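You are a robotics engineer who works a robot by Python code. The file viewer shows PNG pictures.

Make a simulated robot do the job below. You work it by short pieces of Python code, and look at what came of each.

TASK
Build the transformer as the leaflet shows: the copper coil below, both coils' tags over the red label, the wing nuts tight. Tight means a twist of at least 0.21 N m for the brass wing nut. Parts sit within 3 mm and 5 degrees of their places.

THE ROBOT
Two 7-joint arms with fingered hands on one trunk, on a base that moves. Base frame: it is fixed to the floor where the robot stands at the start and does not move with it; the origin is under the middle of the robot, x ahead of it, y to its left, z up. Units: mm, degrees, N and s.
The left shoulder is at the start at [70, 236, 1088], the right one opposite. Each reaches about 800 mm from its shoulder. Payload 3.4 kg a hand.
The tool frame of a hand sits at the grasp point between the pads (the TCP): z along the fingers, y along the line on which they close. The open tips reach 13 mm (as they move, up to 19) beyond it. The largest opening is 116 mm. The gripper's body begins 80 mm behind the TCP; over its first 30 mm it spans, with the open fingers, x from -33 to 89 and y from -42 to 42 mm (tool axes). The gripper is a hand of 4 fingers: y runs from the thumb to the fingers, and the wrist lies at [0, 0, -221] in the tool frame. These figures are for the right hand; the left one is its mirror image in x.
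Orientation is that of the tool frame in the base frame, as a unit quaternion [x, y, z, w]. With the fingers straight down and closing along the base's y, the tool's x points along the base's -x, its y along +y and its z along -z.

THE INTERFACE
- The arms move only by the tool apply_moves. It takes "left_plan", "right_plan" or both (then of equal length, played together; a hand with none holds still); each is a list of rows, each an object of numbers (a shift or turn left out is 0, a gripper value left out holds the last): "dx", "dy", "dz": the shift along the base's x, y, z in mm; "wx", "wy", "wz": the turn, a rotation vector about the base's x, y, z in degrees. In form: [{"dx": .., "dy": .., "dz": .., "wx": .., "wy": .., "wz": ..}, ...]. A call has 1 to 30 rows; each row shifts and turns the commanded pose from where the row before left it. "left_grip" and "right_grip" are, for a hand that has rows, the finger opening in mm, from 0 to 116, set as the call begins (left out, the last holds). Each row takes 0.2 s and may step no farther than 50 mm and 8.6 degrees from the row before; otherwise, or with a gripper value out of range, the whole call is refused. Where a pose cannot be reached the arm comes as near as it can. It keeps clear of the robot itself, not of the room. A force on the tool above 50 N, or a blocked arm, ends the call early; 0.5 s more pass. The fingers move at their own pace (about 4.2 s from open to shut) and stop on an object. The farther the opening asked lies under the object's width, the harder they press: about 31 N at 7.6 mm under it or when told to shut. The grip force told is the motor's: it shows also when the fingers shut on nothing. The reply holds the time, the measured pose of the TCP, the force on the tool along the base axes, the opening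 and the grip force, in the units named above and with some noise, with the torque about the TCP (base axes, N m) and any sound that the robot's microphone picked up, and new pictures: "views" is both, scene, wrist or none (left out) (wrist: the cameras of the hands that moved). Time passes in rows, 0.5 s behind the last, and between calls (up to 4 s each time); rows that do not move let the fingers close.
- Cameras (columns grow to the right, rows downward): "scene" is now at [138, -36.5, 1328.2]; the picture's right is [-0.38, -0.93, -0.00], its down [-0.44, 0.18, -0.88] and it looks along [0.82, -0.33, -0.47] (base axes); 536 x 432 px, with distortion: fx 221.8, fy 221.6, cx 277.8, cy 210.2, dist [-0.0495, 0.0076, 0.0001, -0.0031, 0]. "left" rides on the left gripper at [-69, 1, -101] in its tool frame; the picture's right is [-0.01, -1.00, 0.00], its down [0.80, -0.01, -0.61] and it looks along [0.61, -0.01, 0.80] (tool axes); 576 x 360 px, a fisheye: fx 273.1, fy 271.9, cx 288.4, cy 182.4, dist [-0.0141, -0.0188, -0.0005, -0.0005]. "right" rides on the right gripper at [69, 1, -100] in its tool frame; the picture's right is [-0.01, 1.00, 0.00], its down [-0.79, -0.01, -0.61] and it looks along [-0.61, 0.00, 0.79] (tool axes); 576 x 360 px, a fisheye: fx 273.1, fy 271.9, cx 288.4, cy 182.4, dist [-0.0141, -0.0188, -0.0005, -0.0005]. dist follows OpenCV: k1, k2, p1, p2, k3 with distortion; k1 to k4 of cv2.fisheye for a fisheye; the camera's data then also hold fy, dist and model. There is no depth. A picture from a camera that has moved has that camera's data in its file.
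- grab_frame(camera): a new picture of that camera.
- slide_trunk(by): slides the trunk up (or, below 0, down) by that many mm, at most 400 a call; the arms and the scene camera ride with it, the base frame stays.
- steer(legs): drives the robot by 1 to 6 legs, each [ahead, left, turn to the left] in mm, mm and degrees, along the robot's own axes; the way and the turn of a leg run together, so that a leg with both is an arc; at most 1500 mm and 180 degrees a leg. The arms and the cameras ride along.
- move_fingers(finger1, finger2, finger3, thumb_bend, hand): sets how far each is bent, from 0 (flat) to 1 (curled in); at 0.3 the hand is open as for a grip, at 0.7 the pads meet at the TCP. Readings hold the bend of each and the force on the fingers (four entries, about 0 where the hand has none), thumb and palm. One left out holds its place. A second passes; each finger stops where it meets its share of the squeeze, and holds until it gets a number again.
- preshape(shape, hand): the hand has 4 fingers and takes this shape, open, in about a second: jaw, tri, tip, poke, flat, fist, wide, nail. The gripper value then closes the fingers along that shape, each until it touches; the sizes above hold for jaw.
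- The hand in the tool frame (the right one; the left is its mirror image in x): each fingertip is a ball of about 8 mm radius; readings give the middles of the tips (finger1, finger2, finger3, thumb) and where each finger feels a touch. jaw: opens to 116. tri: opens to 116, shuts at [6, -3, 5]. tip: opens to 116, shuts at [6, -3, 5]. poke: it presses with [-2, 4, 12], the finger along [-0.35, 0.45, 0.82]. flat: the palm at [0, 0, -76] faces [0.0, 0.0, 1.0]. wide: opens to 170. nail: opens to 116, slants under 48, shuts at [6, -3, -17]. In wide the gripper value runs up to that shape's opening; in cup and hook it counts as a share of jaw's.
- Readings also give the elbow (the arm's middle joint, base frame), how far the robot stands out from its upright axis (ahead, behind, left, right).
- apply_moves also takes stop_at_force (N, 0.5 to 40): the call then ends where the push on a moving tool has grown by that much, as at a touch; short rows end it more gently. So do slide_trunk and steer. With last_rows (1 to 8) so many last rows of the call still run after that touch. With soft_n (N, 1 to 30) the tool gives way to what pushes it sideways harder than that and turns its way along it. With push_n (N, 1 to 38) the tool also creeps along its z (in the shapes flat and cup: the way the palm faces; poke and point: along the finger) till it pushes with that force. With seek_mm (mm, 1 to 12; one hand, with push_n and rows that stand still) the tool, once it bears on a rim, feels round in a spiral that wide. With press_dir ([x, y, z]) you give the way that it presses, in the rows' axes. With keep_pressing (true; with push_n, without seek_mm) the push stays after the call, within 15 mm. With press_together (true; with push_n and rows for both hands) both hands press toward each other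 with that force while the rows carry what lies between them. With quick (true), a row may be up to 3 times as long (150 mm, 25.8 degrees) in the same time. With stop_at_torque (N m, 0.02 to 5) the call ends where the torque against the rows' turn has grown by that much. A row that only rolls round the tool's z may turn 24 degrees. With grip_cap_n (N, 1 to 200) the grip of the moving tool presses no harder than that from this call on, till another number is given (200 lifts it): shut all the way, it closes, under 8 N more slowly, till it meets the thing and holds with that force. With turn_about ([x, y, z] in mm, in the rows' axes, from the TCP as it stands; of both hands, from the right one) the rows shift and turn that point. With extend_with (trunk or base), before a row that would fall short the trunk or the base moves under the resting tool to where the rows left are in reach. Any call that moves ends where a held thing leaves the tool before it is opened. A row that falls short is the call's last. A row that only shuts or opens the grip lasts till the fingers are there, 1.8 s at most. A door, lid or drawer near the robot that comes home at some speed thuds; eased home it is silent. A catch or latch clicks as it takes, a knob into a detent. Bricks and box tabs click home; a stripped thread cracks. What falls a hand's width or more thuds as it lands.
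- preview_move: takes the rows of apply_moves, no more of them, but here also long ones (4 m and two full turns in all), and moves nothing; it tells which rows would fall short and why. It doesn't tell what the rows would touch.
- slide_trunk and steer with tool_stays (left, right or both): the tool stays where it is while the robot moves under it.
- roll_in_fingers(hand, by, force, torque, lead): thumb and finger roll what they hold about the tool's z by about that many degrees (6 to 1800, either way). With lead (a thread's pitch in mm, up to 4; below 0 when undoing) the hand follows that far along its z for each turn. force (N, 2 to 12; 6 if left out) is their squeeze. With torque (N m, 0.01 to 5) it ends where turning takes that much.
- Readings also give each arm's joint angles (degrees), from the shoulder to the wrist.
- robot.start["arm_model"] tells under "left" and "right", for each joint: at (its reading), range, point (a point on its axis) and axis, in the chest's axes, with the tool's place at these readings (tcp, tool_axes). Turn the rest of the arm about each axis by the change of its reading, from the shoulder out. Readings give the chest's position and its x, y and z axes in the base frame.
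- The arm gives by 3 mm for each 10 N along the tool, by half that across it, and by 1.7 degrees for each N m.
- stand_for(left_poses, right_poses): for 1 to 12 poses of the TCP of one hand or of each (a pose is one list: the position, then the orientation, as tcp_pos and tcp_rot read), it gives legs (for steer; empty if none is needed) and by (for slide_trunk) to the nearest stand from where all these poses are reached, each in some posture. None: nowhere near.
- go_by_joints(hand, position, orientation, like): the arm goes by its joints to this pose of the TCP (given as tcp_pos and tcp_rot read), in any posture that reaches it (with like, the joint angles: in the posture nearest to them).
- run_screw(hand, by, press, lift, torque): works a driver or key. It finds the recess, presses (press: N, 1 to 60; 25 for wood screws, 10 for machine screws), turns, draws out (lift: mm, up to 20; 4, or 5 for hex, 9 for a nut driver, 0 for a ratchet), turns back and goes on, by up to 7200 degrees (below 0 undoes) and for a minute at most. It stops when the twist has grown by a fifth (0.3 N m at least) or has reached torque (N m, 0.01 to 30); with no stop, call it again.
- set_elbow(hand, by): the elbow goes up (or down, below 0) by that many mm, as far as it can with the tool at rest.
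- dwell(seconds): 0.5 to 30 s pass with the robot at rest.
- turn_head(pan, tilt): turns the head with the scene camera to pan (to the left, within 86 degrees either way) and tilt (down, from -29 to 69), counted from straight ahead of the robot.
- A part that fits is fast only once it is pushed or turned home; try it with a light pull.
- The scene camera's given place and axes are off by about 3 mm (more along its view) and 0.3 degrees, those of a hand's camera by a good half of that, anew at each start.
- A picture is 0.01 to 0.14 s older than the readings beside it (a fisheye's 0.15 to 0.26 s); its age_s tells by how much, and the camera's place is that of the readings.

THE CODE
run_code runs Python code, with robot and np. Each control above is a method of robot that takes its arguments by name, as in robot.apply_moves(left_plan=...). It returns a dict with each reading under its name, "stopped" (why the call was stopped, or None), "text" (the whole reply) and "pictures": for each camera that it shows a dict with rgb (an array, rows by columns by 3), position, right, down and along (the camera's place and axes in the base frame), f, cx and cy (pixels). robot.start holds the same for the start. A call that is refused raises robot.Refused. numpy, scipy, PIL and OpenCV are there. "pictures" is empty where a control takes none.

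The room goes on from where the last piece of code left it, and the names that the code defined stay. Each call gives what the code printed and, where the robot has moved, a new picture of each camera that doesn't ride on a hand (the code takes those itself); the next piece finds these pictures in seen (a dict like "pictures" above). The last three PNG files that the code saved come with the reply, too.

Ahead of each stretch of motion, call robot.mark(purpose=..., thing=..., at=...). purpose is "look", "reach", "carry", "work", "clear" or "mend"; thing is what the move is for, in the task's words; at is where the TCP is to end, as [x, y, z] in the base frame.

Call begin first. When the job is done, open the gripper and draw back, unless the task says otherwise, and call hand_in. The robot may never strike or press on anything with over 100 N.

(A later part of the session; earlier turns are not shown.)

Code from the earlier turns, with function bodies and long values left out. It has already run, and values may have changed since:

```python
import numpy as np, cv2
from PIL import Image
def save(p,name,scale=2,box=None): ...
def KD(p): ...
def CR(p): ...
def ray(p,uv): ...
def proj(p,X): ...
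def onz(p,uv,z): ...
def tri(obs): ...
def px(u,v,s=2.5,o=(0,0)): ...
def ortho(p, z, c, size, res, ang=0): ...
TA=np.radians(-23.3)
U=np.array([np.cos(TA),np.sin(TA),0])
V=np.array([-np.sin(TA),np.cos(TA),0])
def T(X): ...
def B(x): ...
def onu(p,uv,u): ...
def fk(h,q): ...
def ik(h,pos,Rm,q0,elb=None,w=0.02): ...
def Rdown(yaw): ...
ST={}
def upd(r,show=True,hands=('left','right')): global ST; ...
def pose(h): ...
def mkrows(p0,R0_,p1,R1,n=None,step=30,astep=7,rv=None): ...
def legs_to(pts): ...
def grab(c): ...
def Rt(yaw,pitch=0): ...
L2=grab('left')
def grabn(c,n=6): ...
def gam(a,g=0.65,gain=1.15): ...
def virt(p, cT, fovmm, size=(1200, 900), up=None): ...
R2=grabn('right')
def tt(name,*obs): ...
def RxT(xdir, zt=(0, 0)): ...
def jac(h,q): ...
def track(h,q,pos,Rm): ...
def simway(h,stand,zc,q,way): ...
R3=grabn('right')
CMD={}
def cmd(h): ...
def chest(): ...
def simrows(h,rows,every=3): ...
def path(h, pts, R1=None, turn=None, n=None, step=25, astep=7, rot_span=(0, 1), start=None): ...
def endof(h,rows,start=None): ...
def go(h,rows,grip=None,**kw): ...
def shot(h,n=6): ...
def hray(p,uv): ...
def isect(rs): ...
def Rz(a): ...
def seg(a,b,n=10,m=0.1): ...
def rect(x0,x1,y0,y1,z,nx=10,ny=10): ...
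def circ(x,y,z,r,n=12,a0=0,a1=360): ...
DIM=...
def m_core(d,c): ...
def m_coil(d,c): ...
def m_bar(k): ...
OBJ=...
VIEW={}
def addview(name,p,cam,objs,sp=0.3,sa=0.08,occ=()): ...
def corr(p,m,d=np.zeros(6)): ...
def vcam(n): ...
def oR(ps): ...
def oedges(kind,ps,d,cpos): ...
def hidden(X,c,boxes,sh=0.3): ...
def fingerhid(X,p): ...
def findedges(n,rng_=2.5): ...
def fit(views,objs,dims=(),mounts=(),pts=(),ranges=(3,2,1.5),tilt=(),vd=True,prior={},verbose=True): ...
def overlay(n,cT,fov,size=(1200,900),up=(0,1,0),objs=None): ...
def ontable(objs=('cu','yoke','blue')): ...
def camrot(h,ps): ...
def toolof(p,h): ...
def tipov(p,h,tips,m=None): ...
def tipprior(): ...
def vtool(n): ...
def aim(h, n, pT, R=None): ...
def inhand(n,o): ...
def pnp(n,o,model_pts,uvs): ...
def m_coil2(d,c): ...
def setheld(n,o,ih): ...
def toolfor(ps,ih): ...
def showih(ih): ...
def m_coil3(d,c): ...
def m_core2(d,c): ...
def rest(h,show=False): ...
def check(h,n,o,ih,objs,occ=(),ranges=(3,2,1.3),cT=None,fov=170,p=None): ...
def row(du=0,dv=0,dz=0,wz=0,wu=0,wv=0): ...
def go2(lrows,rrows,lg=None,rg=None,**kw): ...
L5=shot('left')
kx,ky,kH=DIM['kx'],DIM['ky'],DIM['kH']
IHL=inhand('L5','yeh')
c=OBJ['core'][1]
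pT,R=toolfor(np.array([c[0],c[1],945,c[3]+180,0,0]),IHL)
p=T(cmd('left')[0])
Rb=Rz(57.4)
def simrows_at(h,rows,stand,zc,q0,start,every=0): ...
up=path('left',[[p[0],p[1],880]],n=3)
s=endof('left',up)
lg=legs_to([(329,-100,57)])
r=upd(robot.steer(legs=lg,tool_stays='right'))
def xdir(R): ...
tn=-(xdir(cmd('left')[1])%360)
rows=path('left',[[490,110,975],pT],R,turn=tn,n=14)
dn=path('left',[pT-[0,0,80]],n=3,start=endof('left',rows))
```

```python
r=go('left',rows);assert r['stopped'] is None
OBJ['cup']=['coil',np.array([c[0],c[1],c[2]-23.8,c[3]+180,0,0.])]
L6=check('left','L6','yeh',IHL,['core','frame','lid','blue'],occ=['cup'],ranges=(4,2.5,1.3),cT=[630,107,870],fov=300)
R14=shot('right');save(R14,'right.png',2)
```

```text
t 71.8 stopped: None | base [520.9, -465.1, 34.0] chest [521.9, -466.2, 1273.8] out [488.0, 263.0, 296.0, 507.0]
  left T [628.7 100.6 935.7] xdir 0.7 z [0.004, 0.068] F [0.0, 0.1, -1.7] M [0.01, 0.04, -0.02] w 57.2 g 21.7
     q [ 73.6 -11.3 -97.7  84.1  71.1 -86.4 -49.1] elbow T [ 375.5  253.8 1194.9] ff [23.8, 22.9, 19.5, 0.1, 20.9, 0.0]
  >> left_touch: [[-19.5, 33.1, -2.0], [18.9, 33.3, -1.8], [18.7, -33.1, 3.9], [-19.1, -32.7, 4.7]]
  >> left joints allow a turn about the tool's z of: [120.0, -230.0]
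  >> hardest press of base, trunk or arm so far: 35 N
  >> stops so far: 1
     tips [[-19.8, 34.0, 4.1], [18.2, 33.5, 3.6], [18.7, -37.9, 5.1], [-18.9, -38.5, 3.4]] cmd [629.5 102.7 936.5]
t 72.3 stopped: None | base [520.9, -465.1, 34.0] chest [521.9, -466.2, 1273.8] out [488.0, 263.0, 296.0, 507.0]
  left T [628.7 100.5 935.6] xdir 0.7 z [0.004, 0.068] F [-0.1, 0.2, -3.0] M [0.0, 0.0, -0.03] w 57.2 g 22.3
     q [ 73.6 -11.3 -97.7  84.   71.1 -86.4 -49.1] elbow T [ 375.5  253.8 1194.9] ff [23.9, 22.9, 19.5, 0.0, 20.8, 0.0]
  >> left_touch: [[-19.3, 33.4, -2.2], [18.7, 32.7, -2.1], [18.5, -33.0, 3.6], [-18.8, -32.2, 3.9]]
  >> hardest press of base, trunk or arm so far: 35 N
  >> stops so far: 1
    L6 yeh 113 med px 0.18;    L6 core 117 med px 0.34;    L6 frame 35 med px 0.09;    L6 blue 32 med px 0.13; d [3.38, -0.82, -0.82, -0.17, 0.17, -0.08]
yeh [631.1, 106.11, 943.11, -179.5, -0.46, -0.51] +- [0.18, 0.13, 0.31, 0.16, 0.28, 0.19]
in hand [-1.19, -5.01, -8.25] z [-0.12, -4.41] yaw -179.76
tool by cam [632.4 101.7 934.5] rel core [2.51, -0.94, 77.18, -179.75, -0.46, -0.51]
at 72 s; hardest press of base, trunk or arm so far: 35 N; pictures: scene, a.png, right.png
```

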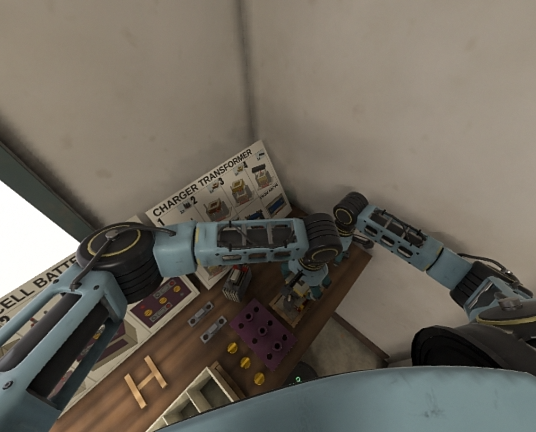

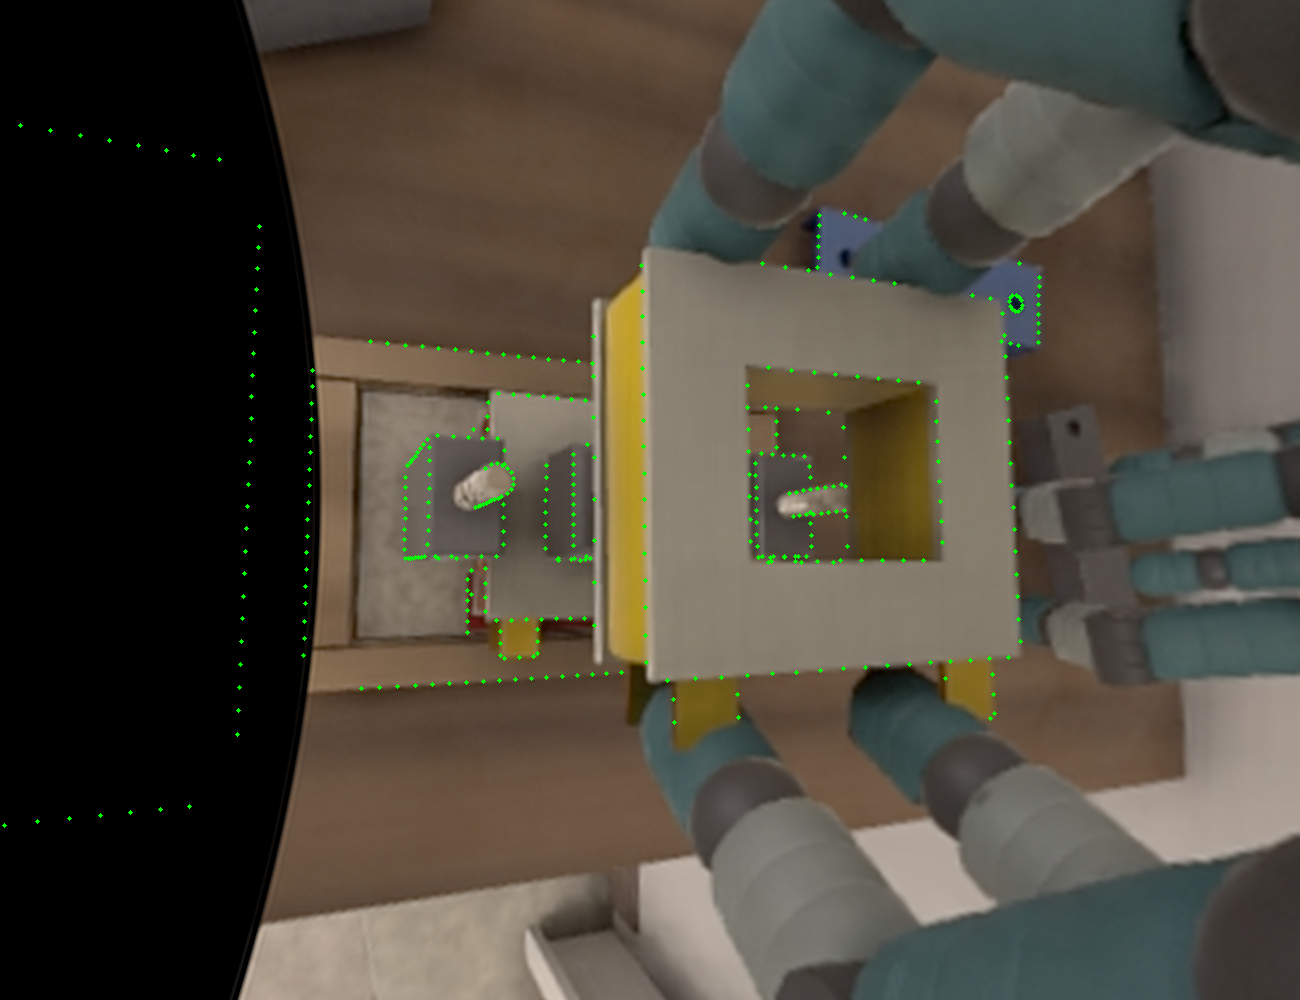

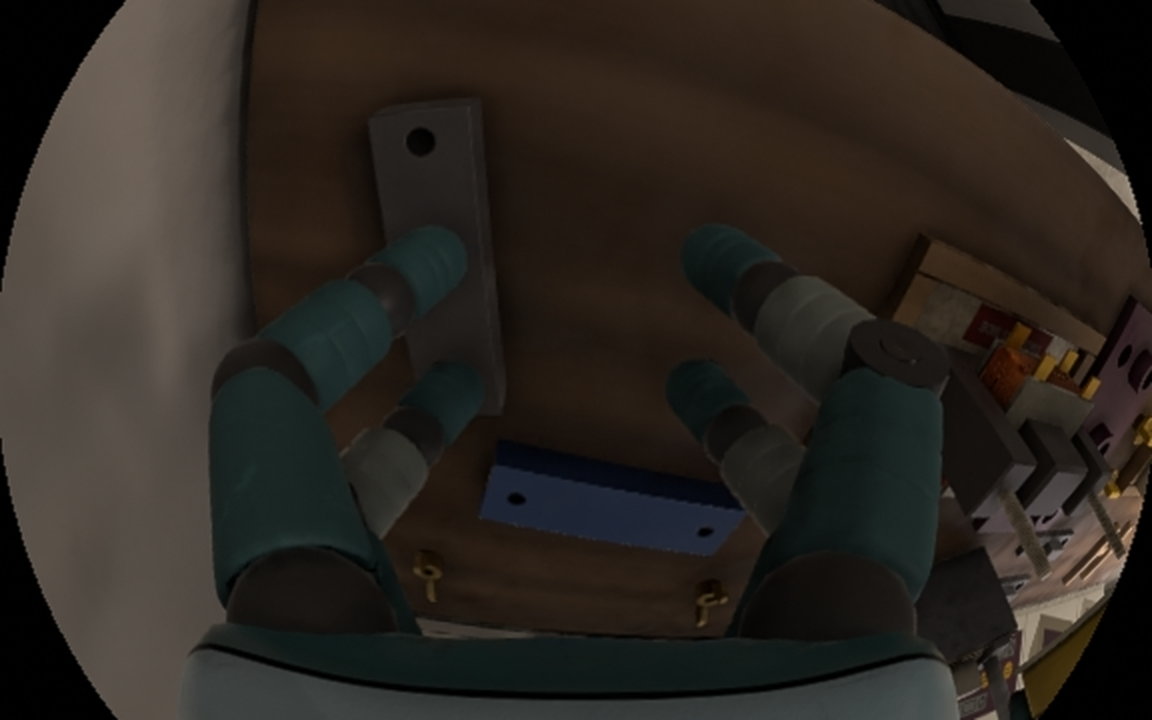

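```python
def avgih(*ihs):
    M=np.mean([i[1] for i in ihs],0);u,s,vt=np.linalg.svd(M);return np.mean([i[0] for i in ihs],0),u@vt
IHL=avgih(IHL,inhand('L6','yeh'))
pT,R=aim('left','L6',*toolfor(np.array([c[0],c[1],c[2]+4+DIM['kH'],c[3]+180,0,0]),IHL))
r=go('left',path('left',[[pT[0],pT[1],925],pT],R,n=4))
L7=check('left','L7','yeh',IHL,['core','frame','lid','blue'],occ=['cup'],ranges=(6,4,2.5,1.3))
```

```text
t 73.6 stopped: None | base [520.9, -465.1, 34.0] chest [521.9, -466.4, 1273.8] out [488.0, 263.0, 296.0, 507.0]
  left T [628.1 101.5 884.4] xdir 0.2 z [-0.003, 0.075] F [0.1, 0.6, -2.0] M [-0.03, -0.01, 0.04] w 57.2 g 21.8
     q [  68.9  -12.2 -102.4   79.2   67.4  -81.8  -51. ] elbow T [ 374.2  245.3 1173. ] ff [23.9, 22.8, 19.5, 0.1, 20.9, 0.1]
  >> left_touch: [[-18.6, 33.6, -2.2], [18.8, 32.8, -2.0], [19.2, -32.5, 3.6], [-19.6, -33.3, 4.2]]
  >> left joints allow a turn about the tool's z of: [120.0, -230.0]
  >> hardest press of base, trunk or arm so far: 35 N
  >> stops so far: 1
     tips [[-19.8, 34.0, 4.1], [18.2, 33.5, 3.6], [18.7, -37.9, 5.1], [-18.9, -38.5, 3.4]] cmd [626.8 103.8 886.3]
t 74.1 stopped: None | base [520.9, -465.1, 34.0] chest [521.9, -466.3, 1273.8] out [488.0, 263.0, 296.0, 507.0]
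  left T [628.  101.6 884.3] xdir 0.2 z [-0.003, 0.075] F [0.8, 0.7, -2.1] M [-0.05, -0.03, 0.01] w 57.2 g 22.0
     q [  68.9  -12.2 -102.4   79.2   67.4  -81.7  -51. ] elbow T [ 374.2  245.3 1173. ] ff [23.8, 22.8, 19.5, 0.0, 20.9, 0.1]
  >> left_touch: [[-19.3, 32.0, -2.2], [18.7, 33.4, -1.9], [19.0, -33.3, 4.1], [-19.1, -33.1, 3.7]]
  >> hardest press of base, trunk or arm so far: 35 N
  >> stops so far: 1
    L7 yeh 113 med px 0.16;    L7 core 100 med px 0.26;    L7 frame 30 med px 0.06;    L7 blue 44 med px 0.09; d [2.45, 0.17, -1.55, -0.04, 0.07, -0.06]
yeh [628.57, 107.73, 892.76, 180.04, 0.03, 0.03] +- [0.13, 0.08, 0.22, 0.14, 0.24, 0.18]
in hand [-1.15, -4.99, -8.19] z [-0.12, -4.3] yaw -179.77
tool by cam [629.7 103.4 884.2] rel core [-0.03, 0.68, 26.84, 179.79, 0.03, 0.03]
at 74 s; hardest press of base, trunk or arm so far: 35 N; pictures: scene, a.png
```

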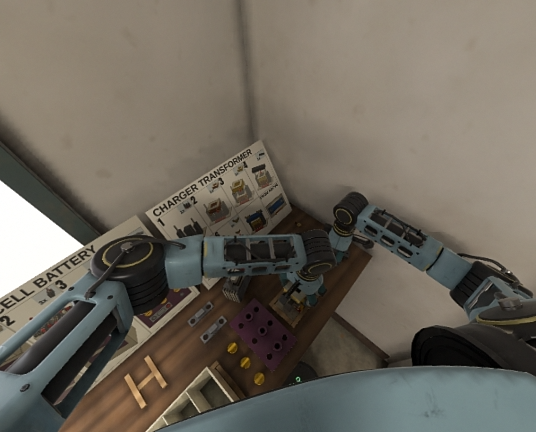

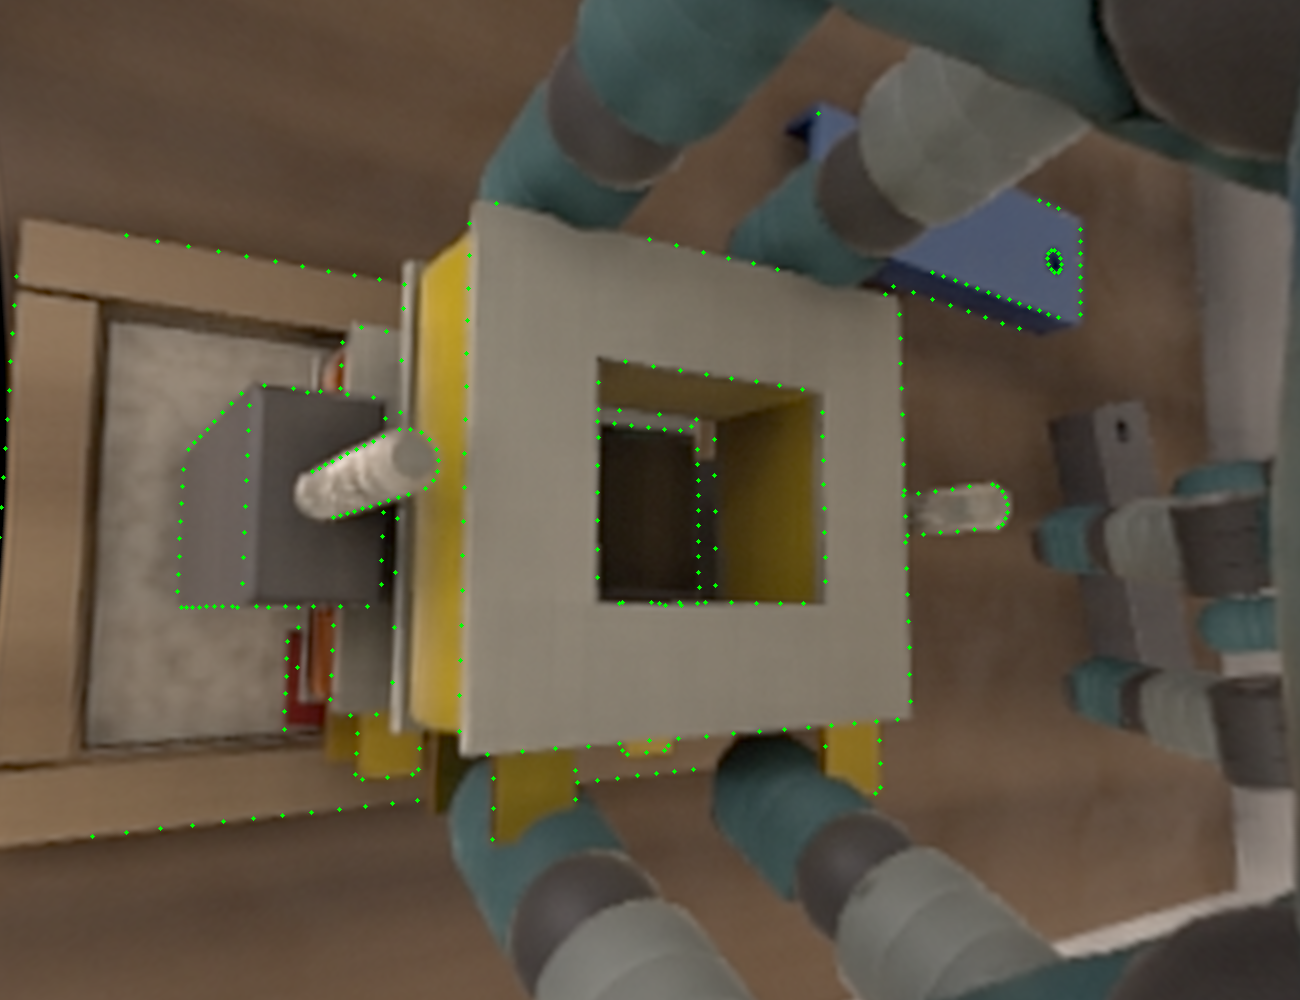

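```python
rows=[row(0,-.7,-1,wz=.2),row(dz=-1),row(dz=-1),row(dz=-1),row(dz=-1),row(dz=-1.5),row(dz=-2)]+[row(dz=-4.4)]*4+[row(dz=-1)]*5
r=go('left',rows,stop_at_force=5)
L8=check('left','L8','yeh',IHL,['core','frame','blue'],occ=['cup'],ranges=(8,4,2.5,1.3),p=shot('left'))
```

```text
t 77.7 stopped: stopped in row 16 (left hand): the force on the tool changed by as much as was asked; the commanded pose now lies on the row's line, as far along as the tool got | base [520.9, -465.1, 34.0] chest [521.7, -466.5, 1273.7] out [488.0, 263.0, 297.0, 507.0]
  left T [626.4 102.5 859.4] xdir 0.7 z [-0.003, 0.073] F [-0.5, -1.4, -0.7] M [-0.05, -0.04, -0.03] w 56.9 g 21.8
     q [  66.   -12.9 -104.5   75.8   65.5  -79.   -51.7] elbow T [ 372.4  238.4 1161.5] ff [24.6, 25.9, 20.5, 0.1, 20.5, 0.1]
  >> left_touch: [[-18.3, 33.6, -2.2], [18.7, 34.0, -1.3], [19.0, -33.4, 3.4], [-19.1, -32.2, 4.2]]
  >> left joints allow a turn about the tool's z of: [120.0, -210.0]
  >> hardest press of base, trunk or arm so far: 35 N
  >> stops so far: 1
  >> stopped in row 16 (left hand): the force on the tool changed by as much as was asked; the commanded pose now lies on the row's line, as far along as the tool got
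     tips [[-19.8, 34.0, 4.1], [18.2, 33.5, 3.6], [18.7, -37.9, 5.1], [-18.9, -38.5, 3.4]] cmd [626.4 102.5 859.4]
    L8 yeh 94 med px 0.12;    L8 core 135 med px 0.42;    L8 frame 25 med px 0.06;    L8 blue 45 med px 0.07; d [2.63, -1.24, -2.83, -0.08, 0.21, -0.11]
yeh [627.82, 107.1, 866.48, -179.63, -0.0, -0.4] +- [0.14, 0.07, 0.21, 0.15, 0.29, 0.2]
in hand [-1.23, -4.89, -8.29] z [-0.53, -4.21] yaw -179.66
tool by cam [629.1 102.9 857.9] rel core [-0.77, 0.06, 0.56, -179.87, -0.0, -0.4]
at 78 s; hardest press of base, trunk or arm so far: 35 N; pictures: scene, a.png
```

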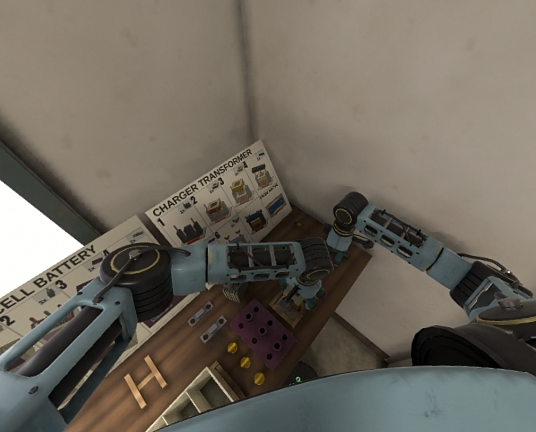

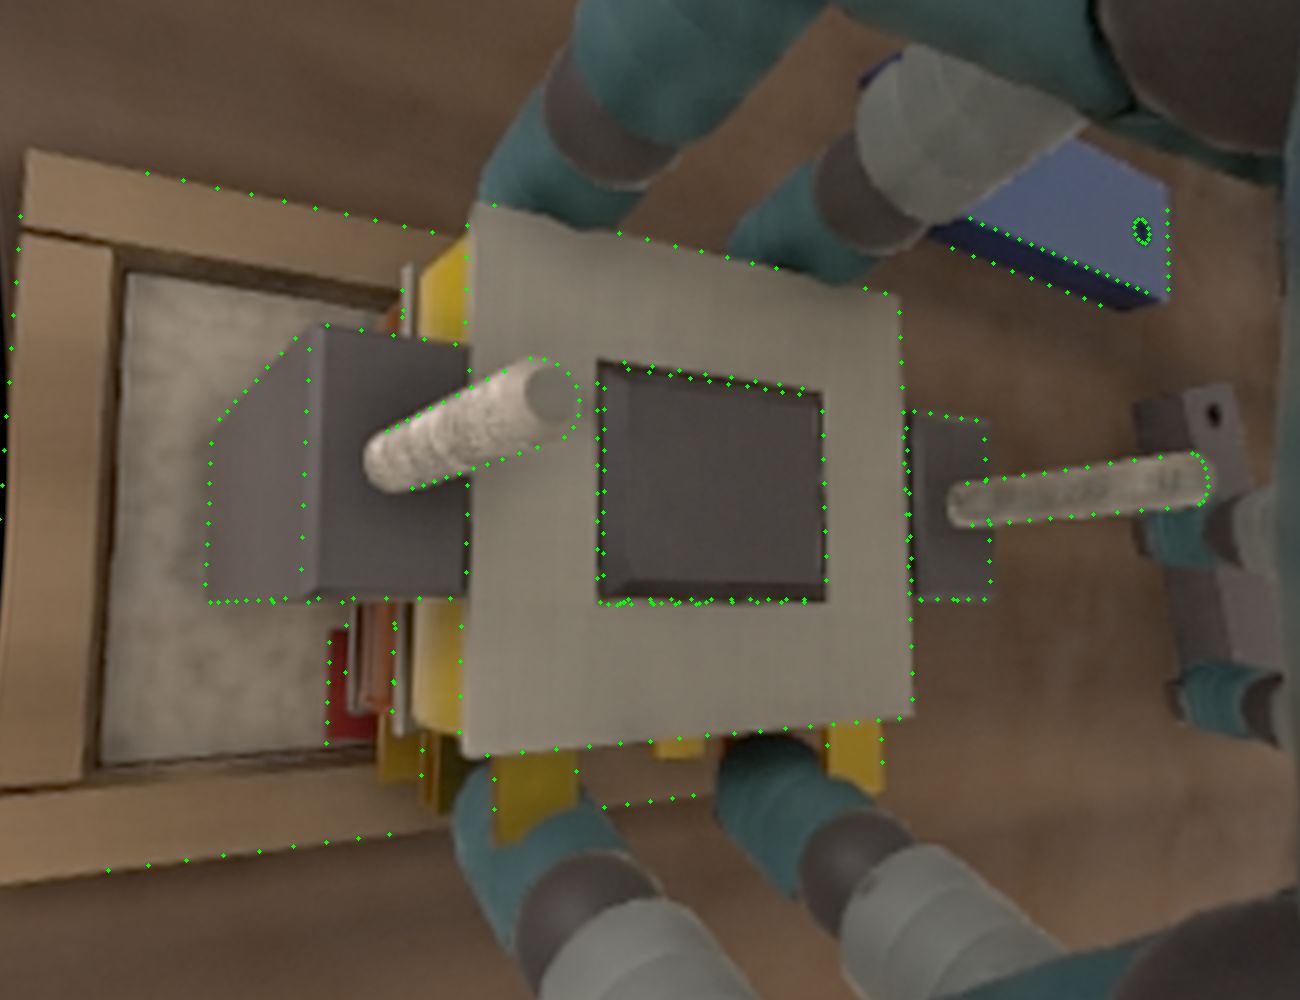

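```python
robot.mark(purpose="clear",thing="yellow coil",at=B([435,135,965]).tolist())
r=go('left',[row()],grip=84)
R14=shot('right');addview('R14',R14,'right',['yoke','blue','frame'],sp=1,sa=.15,occ=['core','cup']);fit(['R14'],[],ranges=(6,4,2,1.3))
CMD['right']=pose('right');print('tool by cam',T(vtool('R14')[0]),T(pose('right')[0]))
p=T(cmd('left')[0])
up=path('left',[[p[0],p[1],925]],n=3)
lr=up+path('left',[[p[0]-10,p[1],975],[435,135,965]],RxT(-4),n=7,start=endof('left',up))
r=go('left',lr);assert r['stopped'] is None
y=OBJ['yoke'][1];g=y[:3]+Rz(y[3])@[0,1.5,0]
robot.mark(purpose="reach",thing="grey yoke",at=B(g).tolist())
pT,R=aim('right','R14',g+[0,0,20],RxT(y[3]-180));print(g,pT)
rows=path('right',[[pT[0]-5,pT[1],848],pT],R,n=4);assert simrows('right',rows,0)<830
r=go('right',rows,stop_at_force=5)
R15=rest('right');addview('R15',R15,'right',['yoke','blue','frame'],sp=1,sa=.15,occ=['core','cup']);VIEW['R15']['d'][:]=VIEW['R14']['d'];fit(['R15'],[],ranges=(5,3,2,1.3))
print('tool by cam',T(vtool('R15')[0]),xdir(vtool('R15')[1]));save(R15,'right.png',2)
L9=shot('left');save(L9,'left.png',2.5)
```

```text
t 78.9 stopped: None | base [520.9, -465.1, 34.0] chest [521.6, -466.4, 1273.8] out [488.0, 263.0, 297.0, 507.0]
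  left T [626.  101.9 858.8] xdir 0.7 z [-0.006, 0.074] F [0.3, 0.2, -0.7] M [0.0, -0.03, 0.0] w 84.5 g 0.0
     q [  65.9  -13.1 -104.6   75.6   65.5  -79.2  -51.5] elbow T [ 374.8  239.9 1163.7] ff [0.0, 0.0, 0.0, 0.1, 0.0, 0.0]
  >> left joints allow a turn about the tool's z of: [120.0, -210.0]
  >> hardest press of base, trunk or arm so far: 35 N
  >> stops so far: 1
     tips [[-18.6, 51.6, 3.9], [19.3, 50.8, 3.5], [19.6, -50.5, 4.7], [-19.3, -49.6, 4.5]] cmd [626.4 102.5 859.4]
    R14 yoke 62 med px 0.33;    R14 blue 90 med px 0.16;    R14 frame 24 med px 0.27; d [0.06, -0.28, -0.21, 0.03, -0.06, 0.01]
tool by cam [806.3 100.8 843.8] [806.9  99.8 844.1]
t 81.5 stopped: None | base [520.9, -465.1, 34.0] chest [520.1, -465.6, 1275.0] out [488.0, 263.0, 399.0, 505.0]
  left T [435.3 132.4 965.4] xdir -4.2 z [0.004, -0.001] F [-0.5, -0.4, -0.1] M [-0.01, 0.02, 0.0] w 84.2 g 0.1
     q [ 74.7  27.7 -98.3 134.6  69.2 -88.6 -43.3] elbow T [ 219.   349.8 1204.2] ff [0.1, 0.0, 0.0, 0.0, 0.0, 0.0]
  >> left joints allow a turn about the tool's z of: [130.0, -230.0]
  >> hardest press of base, trunk or arm so far: 35 N
  >> stops so far: 1
     tips [[-18.7, 50.0, 3.8], [18.5, 50.4, 3.9], [19.6, -50.5, 4.7], [-19.3, -49.6, 4.5]] cmd [435. 135. 965.]
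[840.5 107.4 816.7] [841.1 106.4 837. ]
   sim 3 [839. 105. 838.] [  20.   47.  -34.   93.   49.  -86. -112.] err 0 elbow [ 777. -191. 1096.]
t 83.5 stopped: None | base [520.9, -465.1, 34.0] chest [520.4, -465.7, 1275.0] out [512.0, 263.0, 399.0, 501.0]
  right T [840.2 107.  837.4] xdir -76.1 z [0.0, -0.004] F [-0.2, 1.0, 0.0] M [0.02, 0.01, 0.01] w 45.2 g 0.1
     q [  20.4   46.6  -34.3   93.1   49.4  -86.7 -111.4] elbow T [ 779.6 -187.6 1095.6] ff [0.1, 0.1, 0.0, 0.0, 0.0, 0.0]
  >> right joints allow a turn about the tool's z of: [300.0, -60.0]
  >> hardest press of base, trunk or arm so far: 35 N
  >> stops so far: 1
     tips [[18.5, 30.2, 5.0], [-18.9, 31.8, 5.0], [-18.8, -30.9, 5.2], [18.8, -31.5, 5.1]] cmd [841.1 106.4 837. ]
    R15 yoke 80 med px 0.30;    R15 blue 52 med px 0.16;    R15 frame 42 med px 0.15; d [-2.16, -0.72, -0.51, -0.07, -0.01, 0.1]
tool by cam [839.7 108.2 836.5] -76.02657095227211
at 84 s; hardest press of base, trunk or arm so far: 35 N; pictures: scene, right.png, left.png
```

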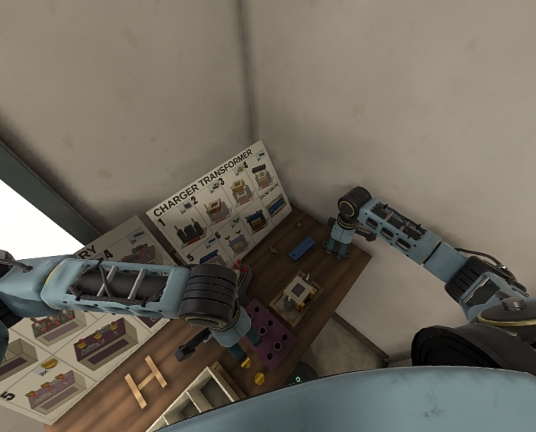

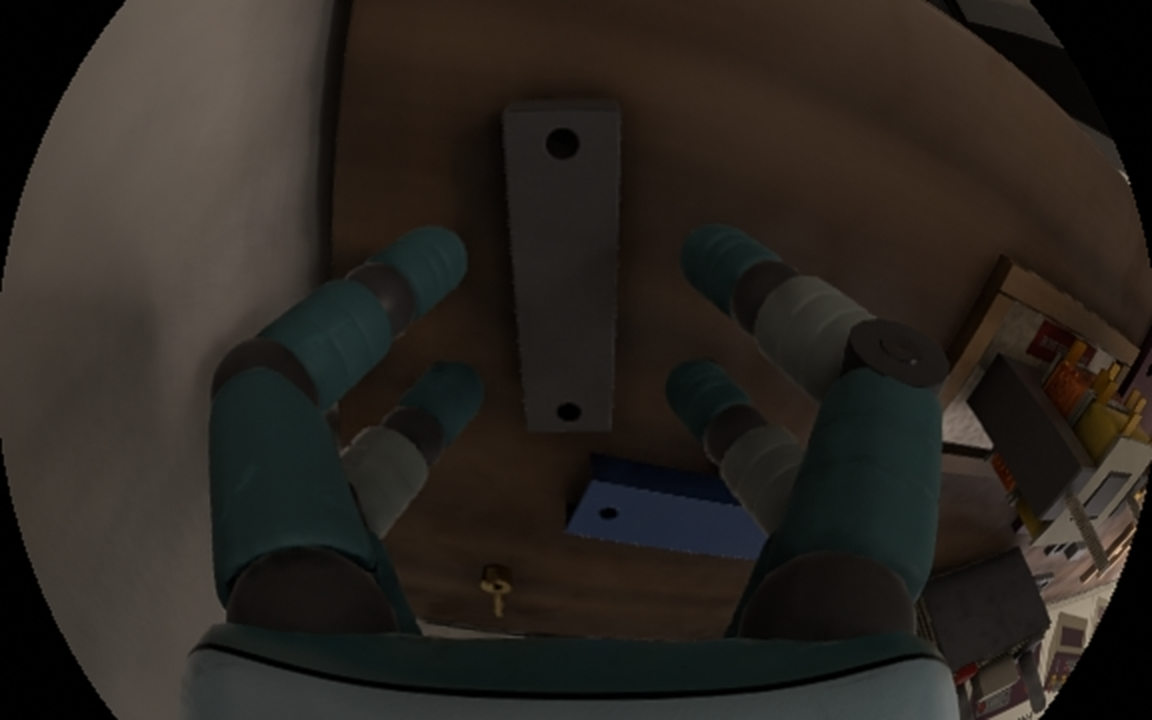

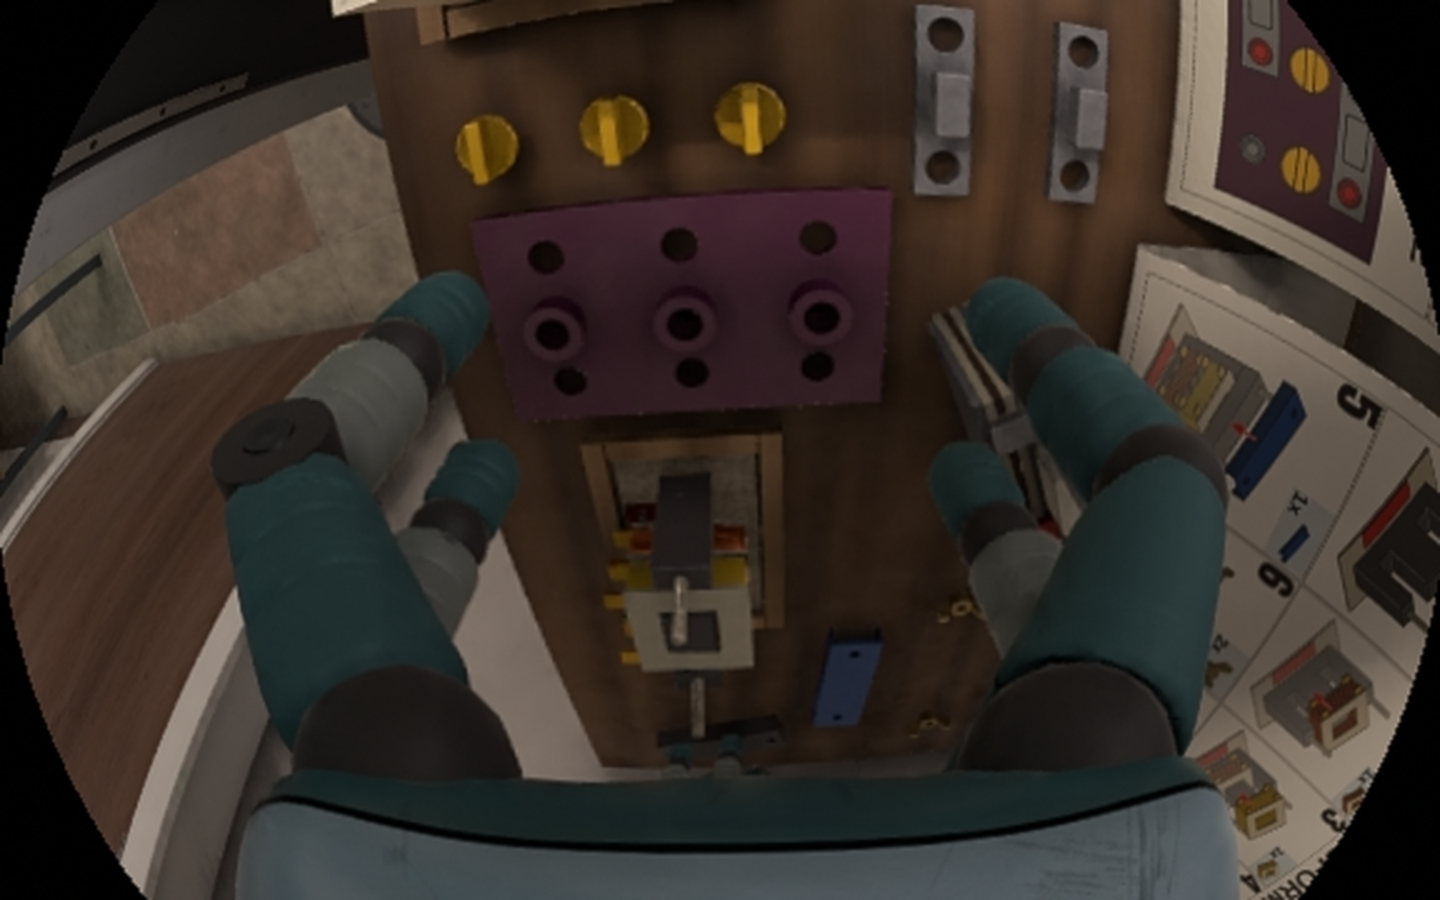

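```python
pT,R=aim('right','R15',g+[0,0,0],RxT(y[3]-180))
r=go('right',path('right',[pT],R,n=3),stop_at_force=5)
assert r['stopped'] is None
r=go('right',[row()],grip=12,grip_cap_n=24)
R16=shot('right');save(R16,'right.png',2)
OBJ['yh']=['yoke',OBJ['yoke'][1].copy()]
addview('R16',R16,'right',['yh','blue','frame'],sp=1,sa=.15,occ=['core','cup']);VIEW['R16']['d'][:]=VIEW['R15']['d'];OBJ['yh'][1][:2]=T(vtool('R16')[0])[:2]
fit(['R16'],['yh'],tilt=['yh'],ranges=(5,3,2,1.3));showih(inhand('R16','yh'))
Image.fromarray(overlay('R16',OBJ['yh'][1][:3]+[3,-12,0],110,(1400,800),up=(-1,0,0))).save('a.png')
```

```text
t 85.3 stopped: None | base [520.9, -465.1, 34.0] chest [520.4, -465.8, 1275.0] out [510.0, 263.0, 399.0, 497.0]
  right T [840.2 105.3 816. ] xdir -76.0 z [-0.001, 0.007] F [0.4, -0.2, 0.4] M [0.0, 0.0, -0.03] w 45.2 g 0.0
     q [  19.3   45.7  -35.    90.4   48.4  -83.1 -112.6] elbow T [ 771.9 -190.  1093.4] ff [0.0, 0.0, 0.1, 0.0, 0.0, 0.0]
  >> right joints allow a turn about the tool's z of: [300.0, -60.0]
  >> hardest press of base, trunk or arm so far: 35 N
  >> stops so far: 1
     tips [[18.5, 30.2, 5.0], [-18.9, 31.8, 5.0], [-18.8, -30.9, 5.2], [18.8, -31.5, 5.1]] cmd [841.9 105.6 817.1]
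t 87.2 stopped: None | base [520.9, -465.1, 34.0] chest [520.0, -464.9, 1274.7] out [506.0, 263.0, 398.0, 497.0]
  right T [840.3 105.5 815.6] xdir -76.0 z [-0.001, 0.007] F [0.2, -0.1, 0.6] M [0.0, -0.01, -0.01] w 20.0 g 23.8
     q [  19.3   45.6  -35.    90.4   48.4  -83.1 -112.6] elbow T [ 771.9 -190.  1093.4] ff [21.6, 22.7, 21.6, 0.0, 22.7, 0.0]
  >> right_touch: [[19.1, 14.3, 4.4], [-18.6, 12.8, 5.2], [-18.9, -13.1, 5.3], [18.4, -12.4, 4.0]]
  >> right joints allow a turn about the tool's z of: [300.0, -60.0]
  >> hardest press of base, trunk or arm so far: 35 N
  >> stops so far: 1
     tips [[18.6, 17.3, 3.8], [-19.2, 18.2, 4.5], [-19.4, -18.5, 4.5], [18.4, -16.0, 4.3]] cmd [841.9 105.6 817.1]
    R16 yh 67 med px 0.24;    R16 blue 46 med px 0.13;    R16 frame 40 med px 0.18; d [-0.51, 0.22, -0.2, -0.02, -0.01, -0.15]
yh [839.93, 108.52, 815.95, 102.68, 0.16, -1.02] +- [0.2, 0.43, 0.53, 0.16, 0.59, 1.81]
in hand [-1.41, 0.16, -0.57] z [-0.48, 1.04] yaw -178.56
at 87 s; hardest press of base, trunk or arm so far: 35 N; pictures: scene, right.png, a.png
```

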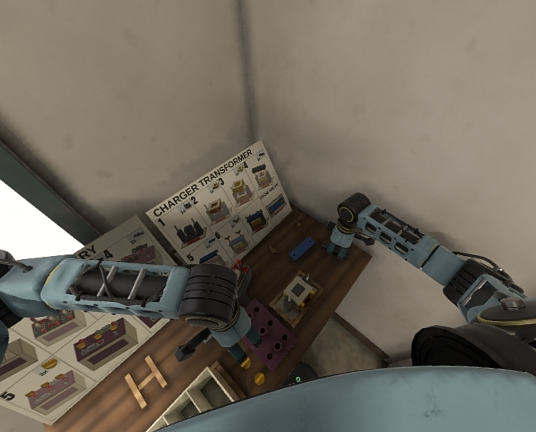

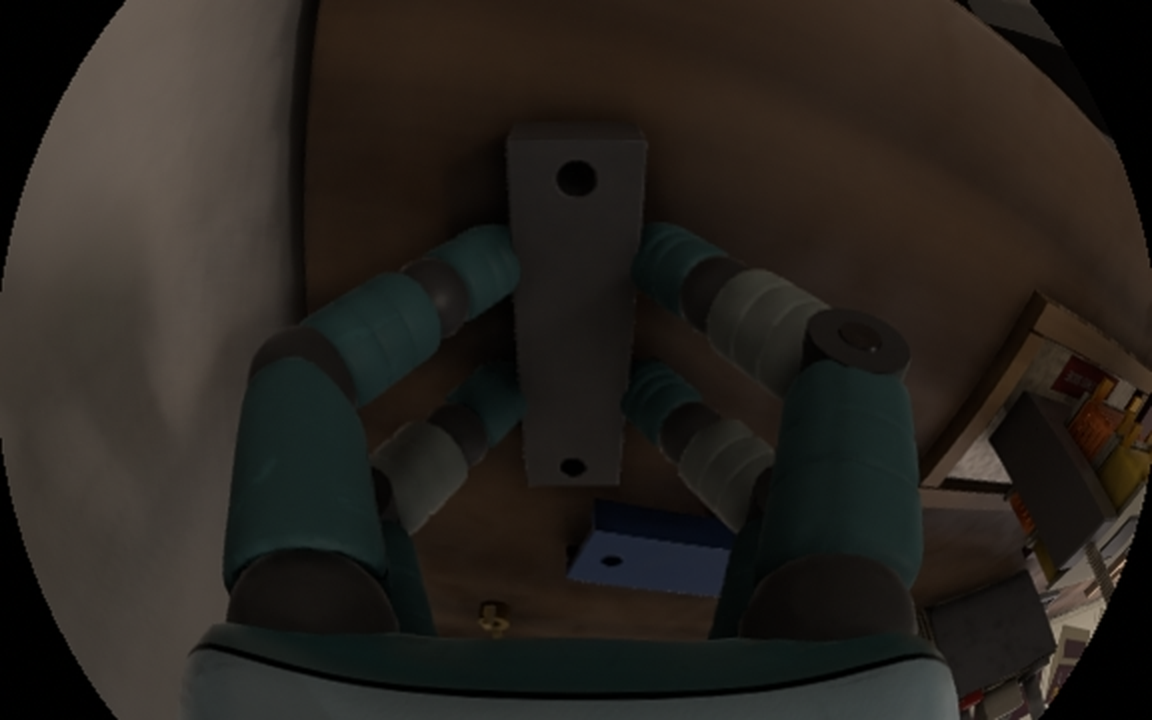

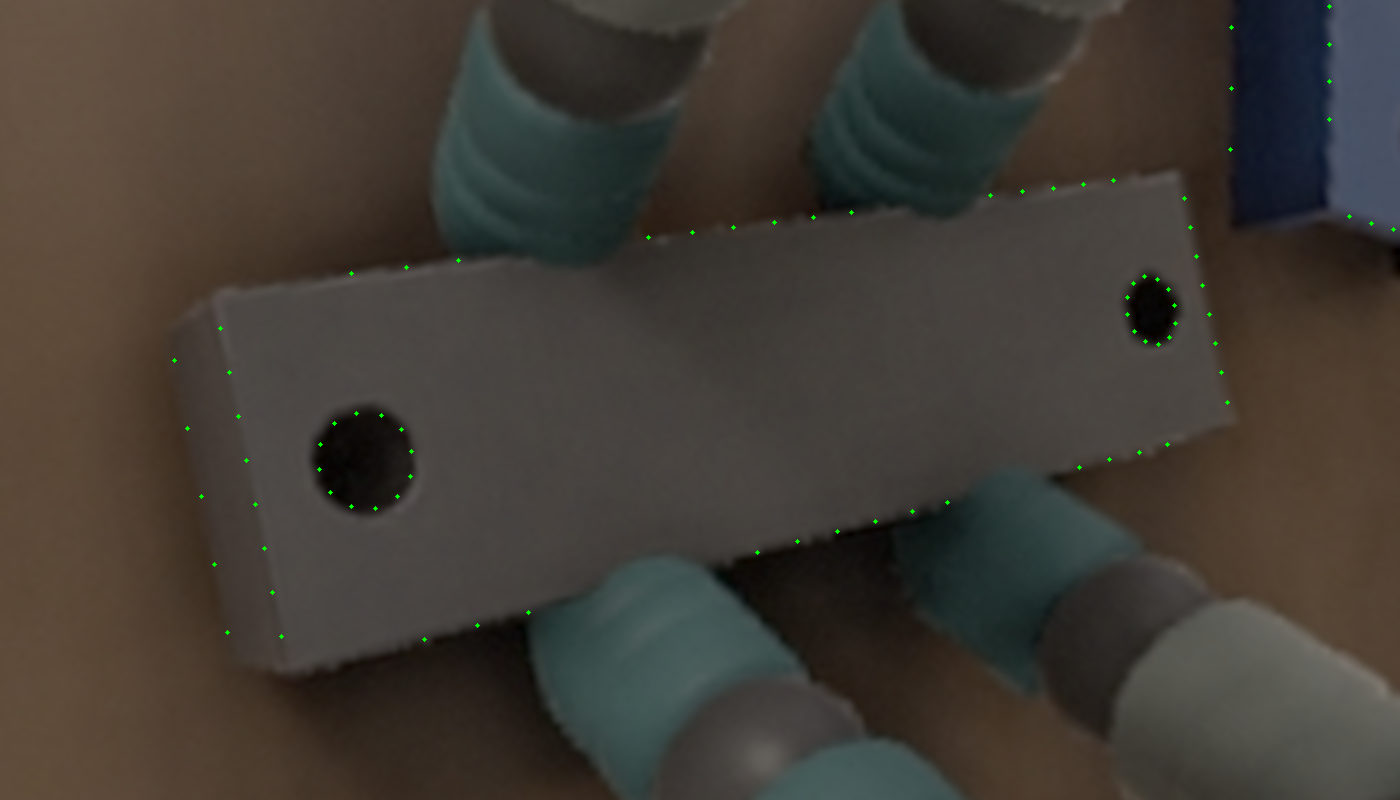

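```python
fit(['R16'],['yh'],tilt=['yh'],ranges=(1.5,),prior={'yh':(np.r_[OBJ['yh'][1][:4],0,0],[50,50,50,50,.3,.3])},verbose=False)
IHY=inhand('R16','yh');showih(IHY);c=OBJ['core'][1]
pT,R=toolfor(np.array([c[0],c[1],c[2]+DIM['sH']+10+DIM['yH'],c[3]+180,0,0]),IHY);print(pT)
robot.mark(purpose="carry",thing="grey yoke",at=B([pT[0],pT[1],881]).tolist())
p=T(cmd('right')[0])
rows=path('right',[[p[0]-2,p[1],955],[750,107,965],pT],R,n=15,rot_span=(.3,1))
assert simrows('right',rows,2)<830
r=go('right',rows);assert r['stopped'] is None
OBJ['yep']=['coil',np.array([c[0],c[1],c[2]-.5,c[3]+180,0,0.])]
R17=check('right','R17','yh',IHY,['core','frame','lid','yep'],occ=['cup'],ranges=(5,3,2,1.3),fov=220)
L10=shot('left');save(virt(L10,[628,107,895],150,(1000,1000)),'b.png',1)
```

```text
in hand [-1.44, 0.13, -0.51] z [-0.42, 0.04] yaw -178.58
[630.  107.2 924.9]
   sim 0 [837. 105. 837.] [  20.   47.  -34.   94.   50.  -86. -111.] err 0 elbow [ 777. -193. 1096.]
   sim 2 [830. 105. 876.] [  20.   49.  -32.  100.   52.  -91. -108.] err 0 elbow [ 784. -198. 1106.]
   sim 4 [813. 106. 911.] [  22.   51.  -31.  107.   55.  -96. -108.] err 0 elbow [ 790. -200. 1114.]
   sim 6 [782. 106. 935.] [  23.   52.  -33.  114.   57. -100. -116.] err 0 elbow [ 794. -198. 1119.]
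   sim 8 [743. 106. 945.] [  25.   51.  -37.  120.   57. -102. -123.] err 0 elbow [ 794. -192. 1118.]
   sim 10 [704. 107. 943.] [  26.   49.  -42.  124.   56. -103. -131.] err 0 elbow [ 790. -182. 1111.]
   sim 12 [665. 107. 936.] [  28.   46.  -48.  127.   53. -103. -140.] err 0 elbow [ 784. -170. 1103.]
   sim 14 [627. 107. 925.] [  29.   43.  -55.  128.   50. -103. -148.] err 0 elbow [ 776. -155. 1093.]
t 88.7 stopped: stopped in row 5 (right hand): the held thing left the tool; the commanded pose is now the measured one | base [520.9, -465.1, 34.0] chest [519.7, -464.7, 1274.7] out [492.0, 263.0, 399.0, 518.0]
  right T [818.4 107.4 908.5] xdir -73.4 z [-0.003, 0.008] F [-0.6, -0.9, 0.1] M [0.01, -0.01, -0.01] w 10.2 g 0.1
     q [  22.    51.1  -31.4  106.2   54.7  -95.8 -107. ] elbow T [ 792.3 -200.1 1115.1] ff [0.0, 0.0, 0.1, 0.1, 0.0, 0.1]
  >> right joints allow a turn about the tool's z of: [300.0, -70.0]
  >> hardest press of base, trunk or arm so far: 35 N
  >> stops so far: 1
  >> stopped in row 5 (right hand): the held thing left the tool; the commanded pose is now the measured one
     tips [[18.9, 13.6, 4.7], [-19.4, 13.0, 5.1], [-20.0, -13.1, 5.0], [19.6, -14.3, 5.0]] cmd [818.4 107.4 908.5]
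Traceback (most recent call last):
  File "code48", line 9, in <module>
    r=go('right',rows);assert r['stopped'] is None
                              ^^^^^^^^^^^^^^^^^^^^
AssertionError
at 89 s; hardest press of base, trunk or arm so far: 35 N; pictures: scene
```

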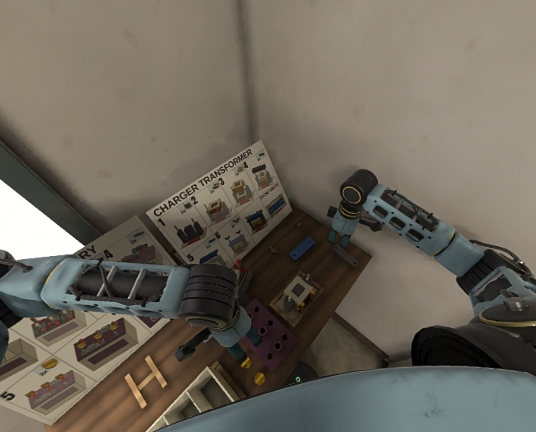

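```python
print(r['text'][-600:])
R17=rest('right',True);save(R17,'right.png',2.5)
```

```text
51.1, -31.4, 106.2, 54.7, -95.8, -107.0]
right_elbow: [897.5, -742.2, 1115.1]
right joints allow a turn about the tool's z of: [300.0, -70.0]
trunk travel left (down, up): [-782.0, 158.0]
robot x, y, heading: [520.9, -465.1, 34.0]
stands out: [492.0, 263.0, 399.0, 518.0]
chest position: [519.7, -464.7, 1274.7]
chest axes: [[0.8294, 0.5587, -0.0023], [-0.5587, 0.8294, 0.0008], [0.0024, 0.0006, 1.0]]
head pan, tilt: [-15.0, 50.0]
hardest press of base, trunk or arm so far: 35 N
stops so far: 1
stopped in row 5 (right hand): the held thing left the tool; the commanded pose is now the measured one
t 89.2 stopped: None | base [520.9, -465.1, 34.0] chest [519.6, -464.8, 1274.7] out [493.0, 263.0, 399.0, 518.0]
  right T [818.2 107.2 908.1] xdir -73.4 z [-0.001, 0.007] F [0.2, 0.7, 0.5] M [0.02, 0.0, -0.02] w 10.3 g 0.1
     q [  22.    51.1  -31.4  106.2   54.6  -95.7 -107. ] elbow T [ 792.3 -200.1 1115.1] ff [0.1, 0.0, 0.0, 0.0, 0.0, 0.1]
  >> hardest press of base, trunk or arm so far: 35 N
  >> stops so far: 1
at 89 s; hardest press of base, trunk or arm so far: 35 N; pictures: scene, right.png
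```

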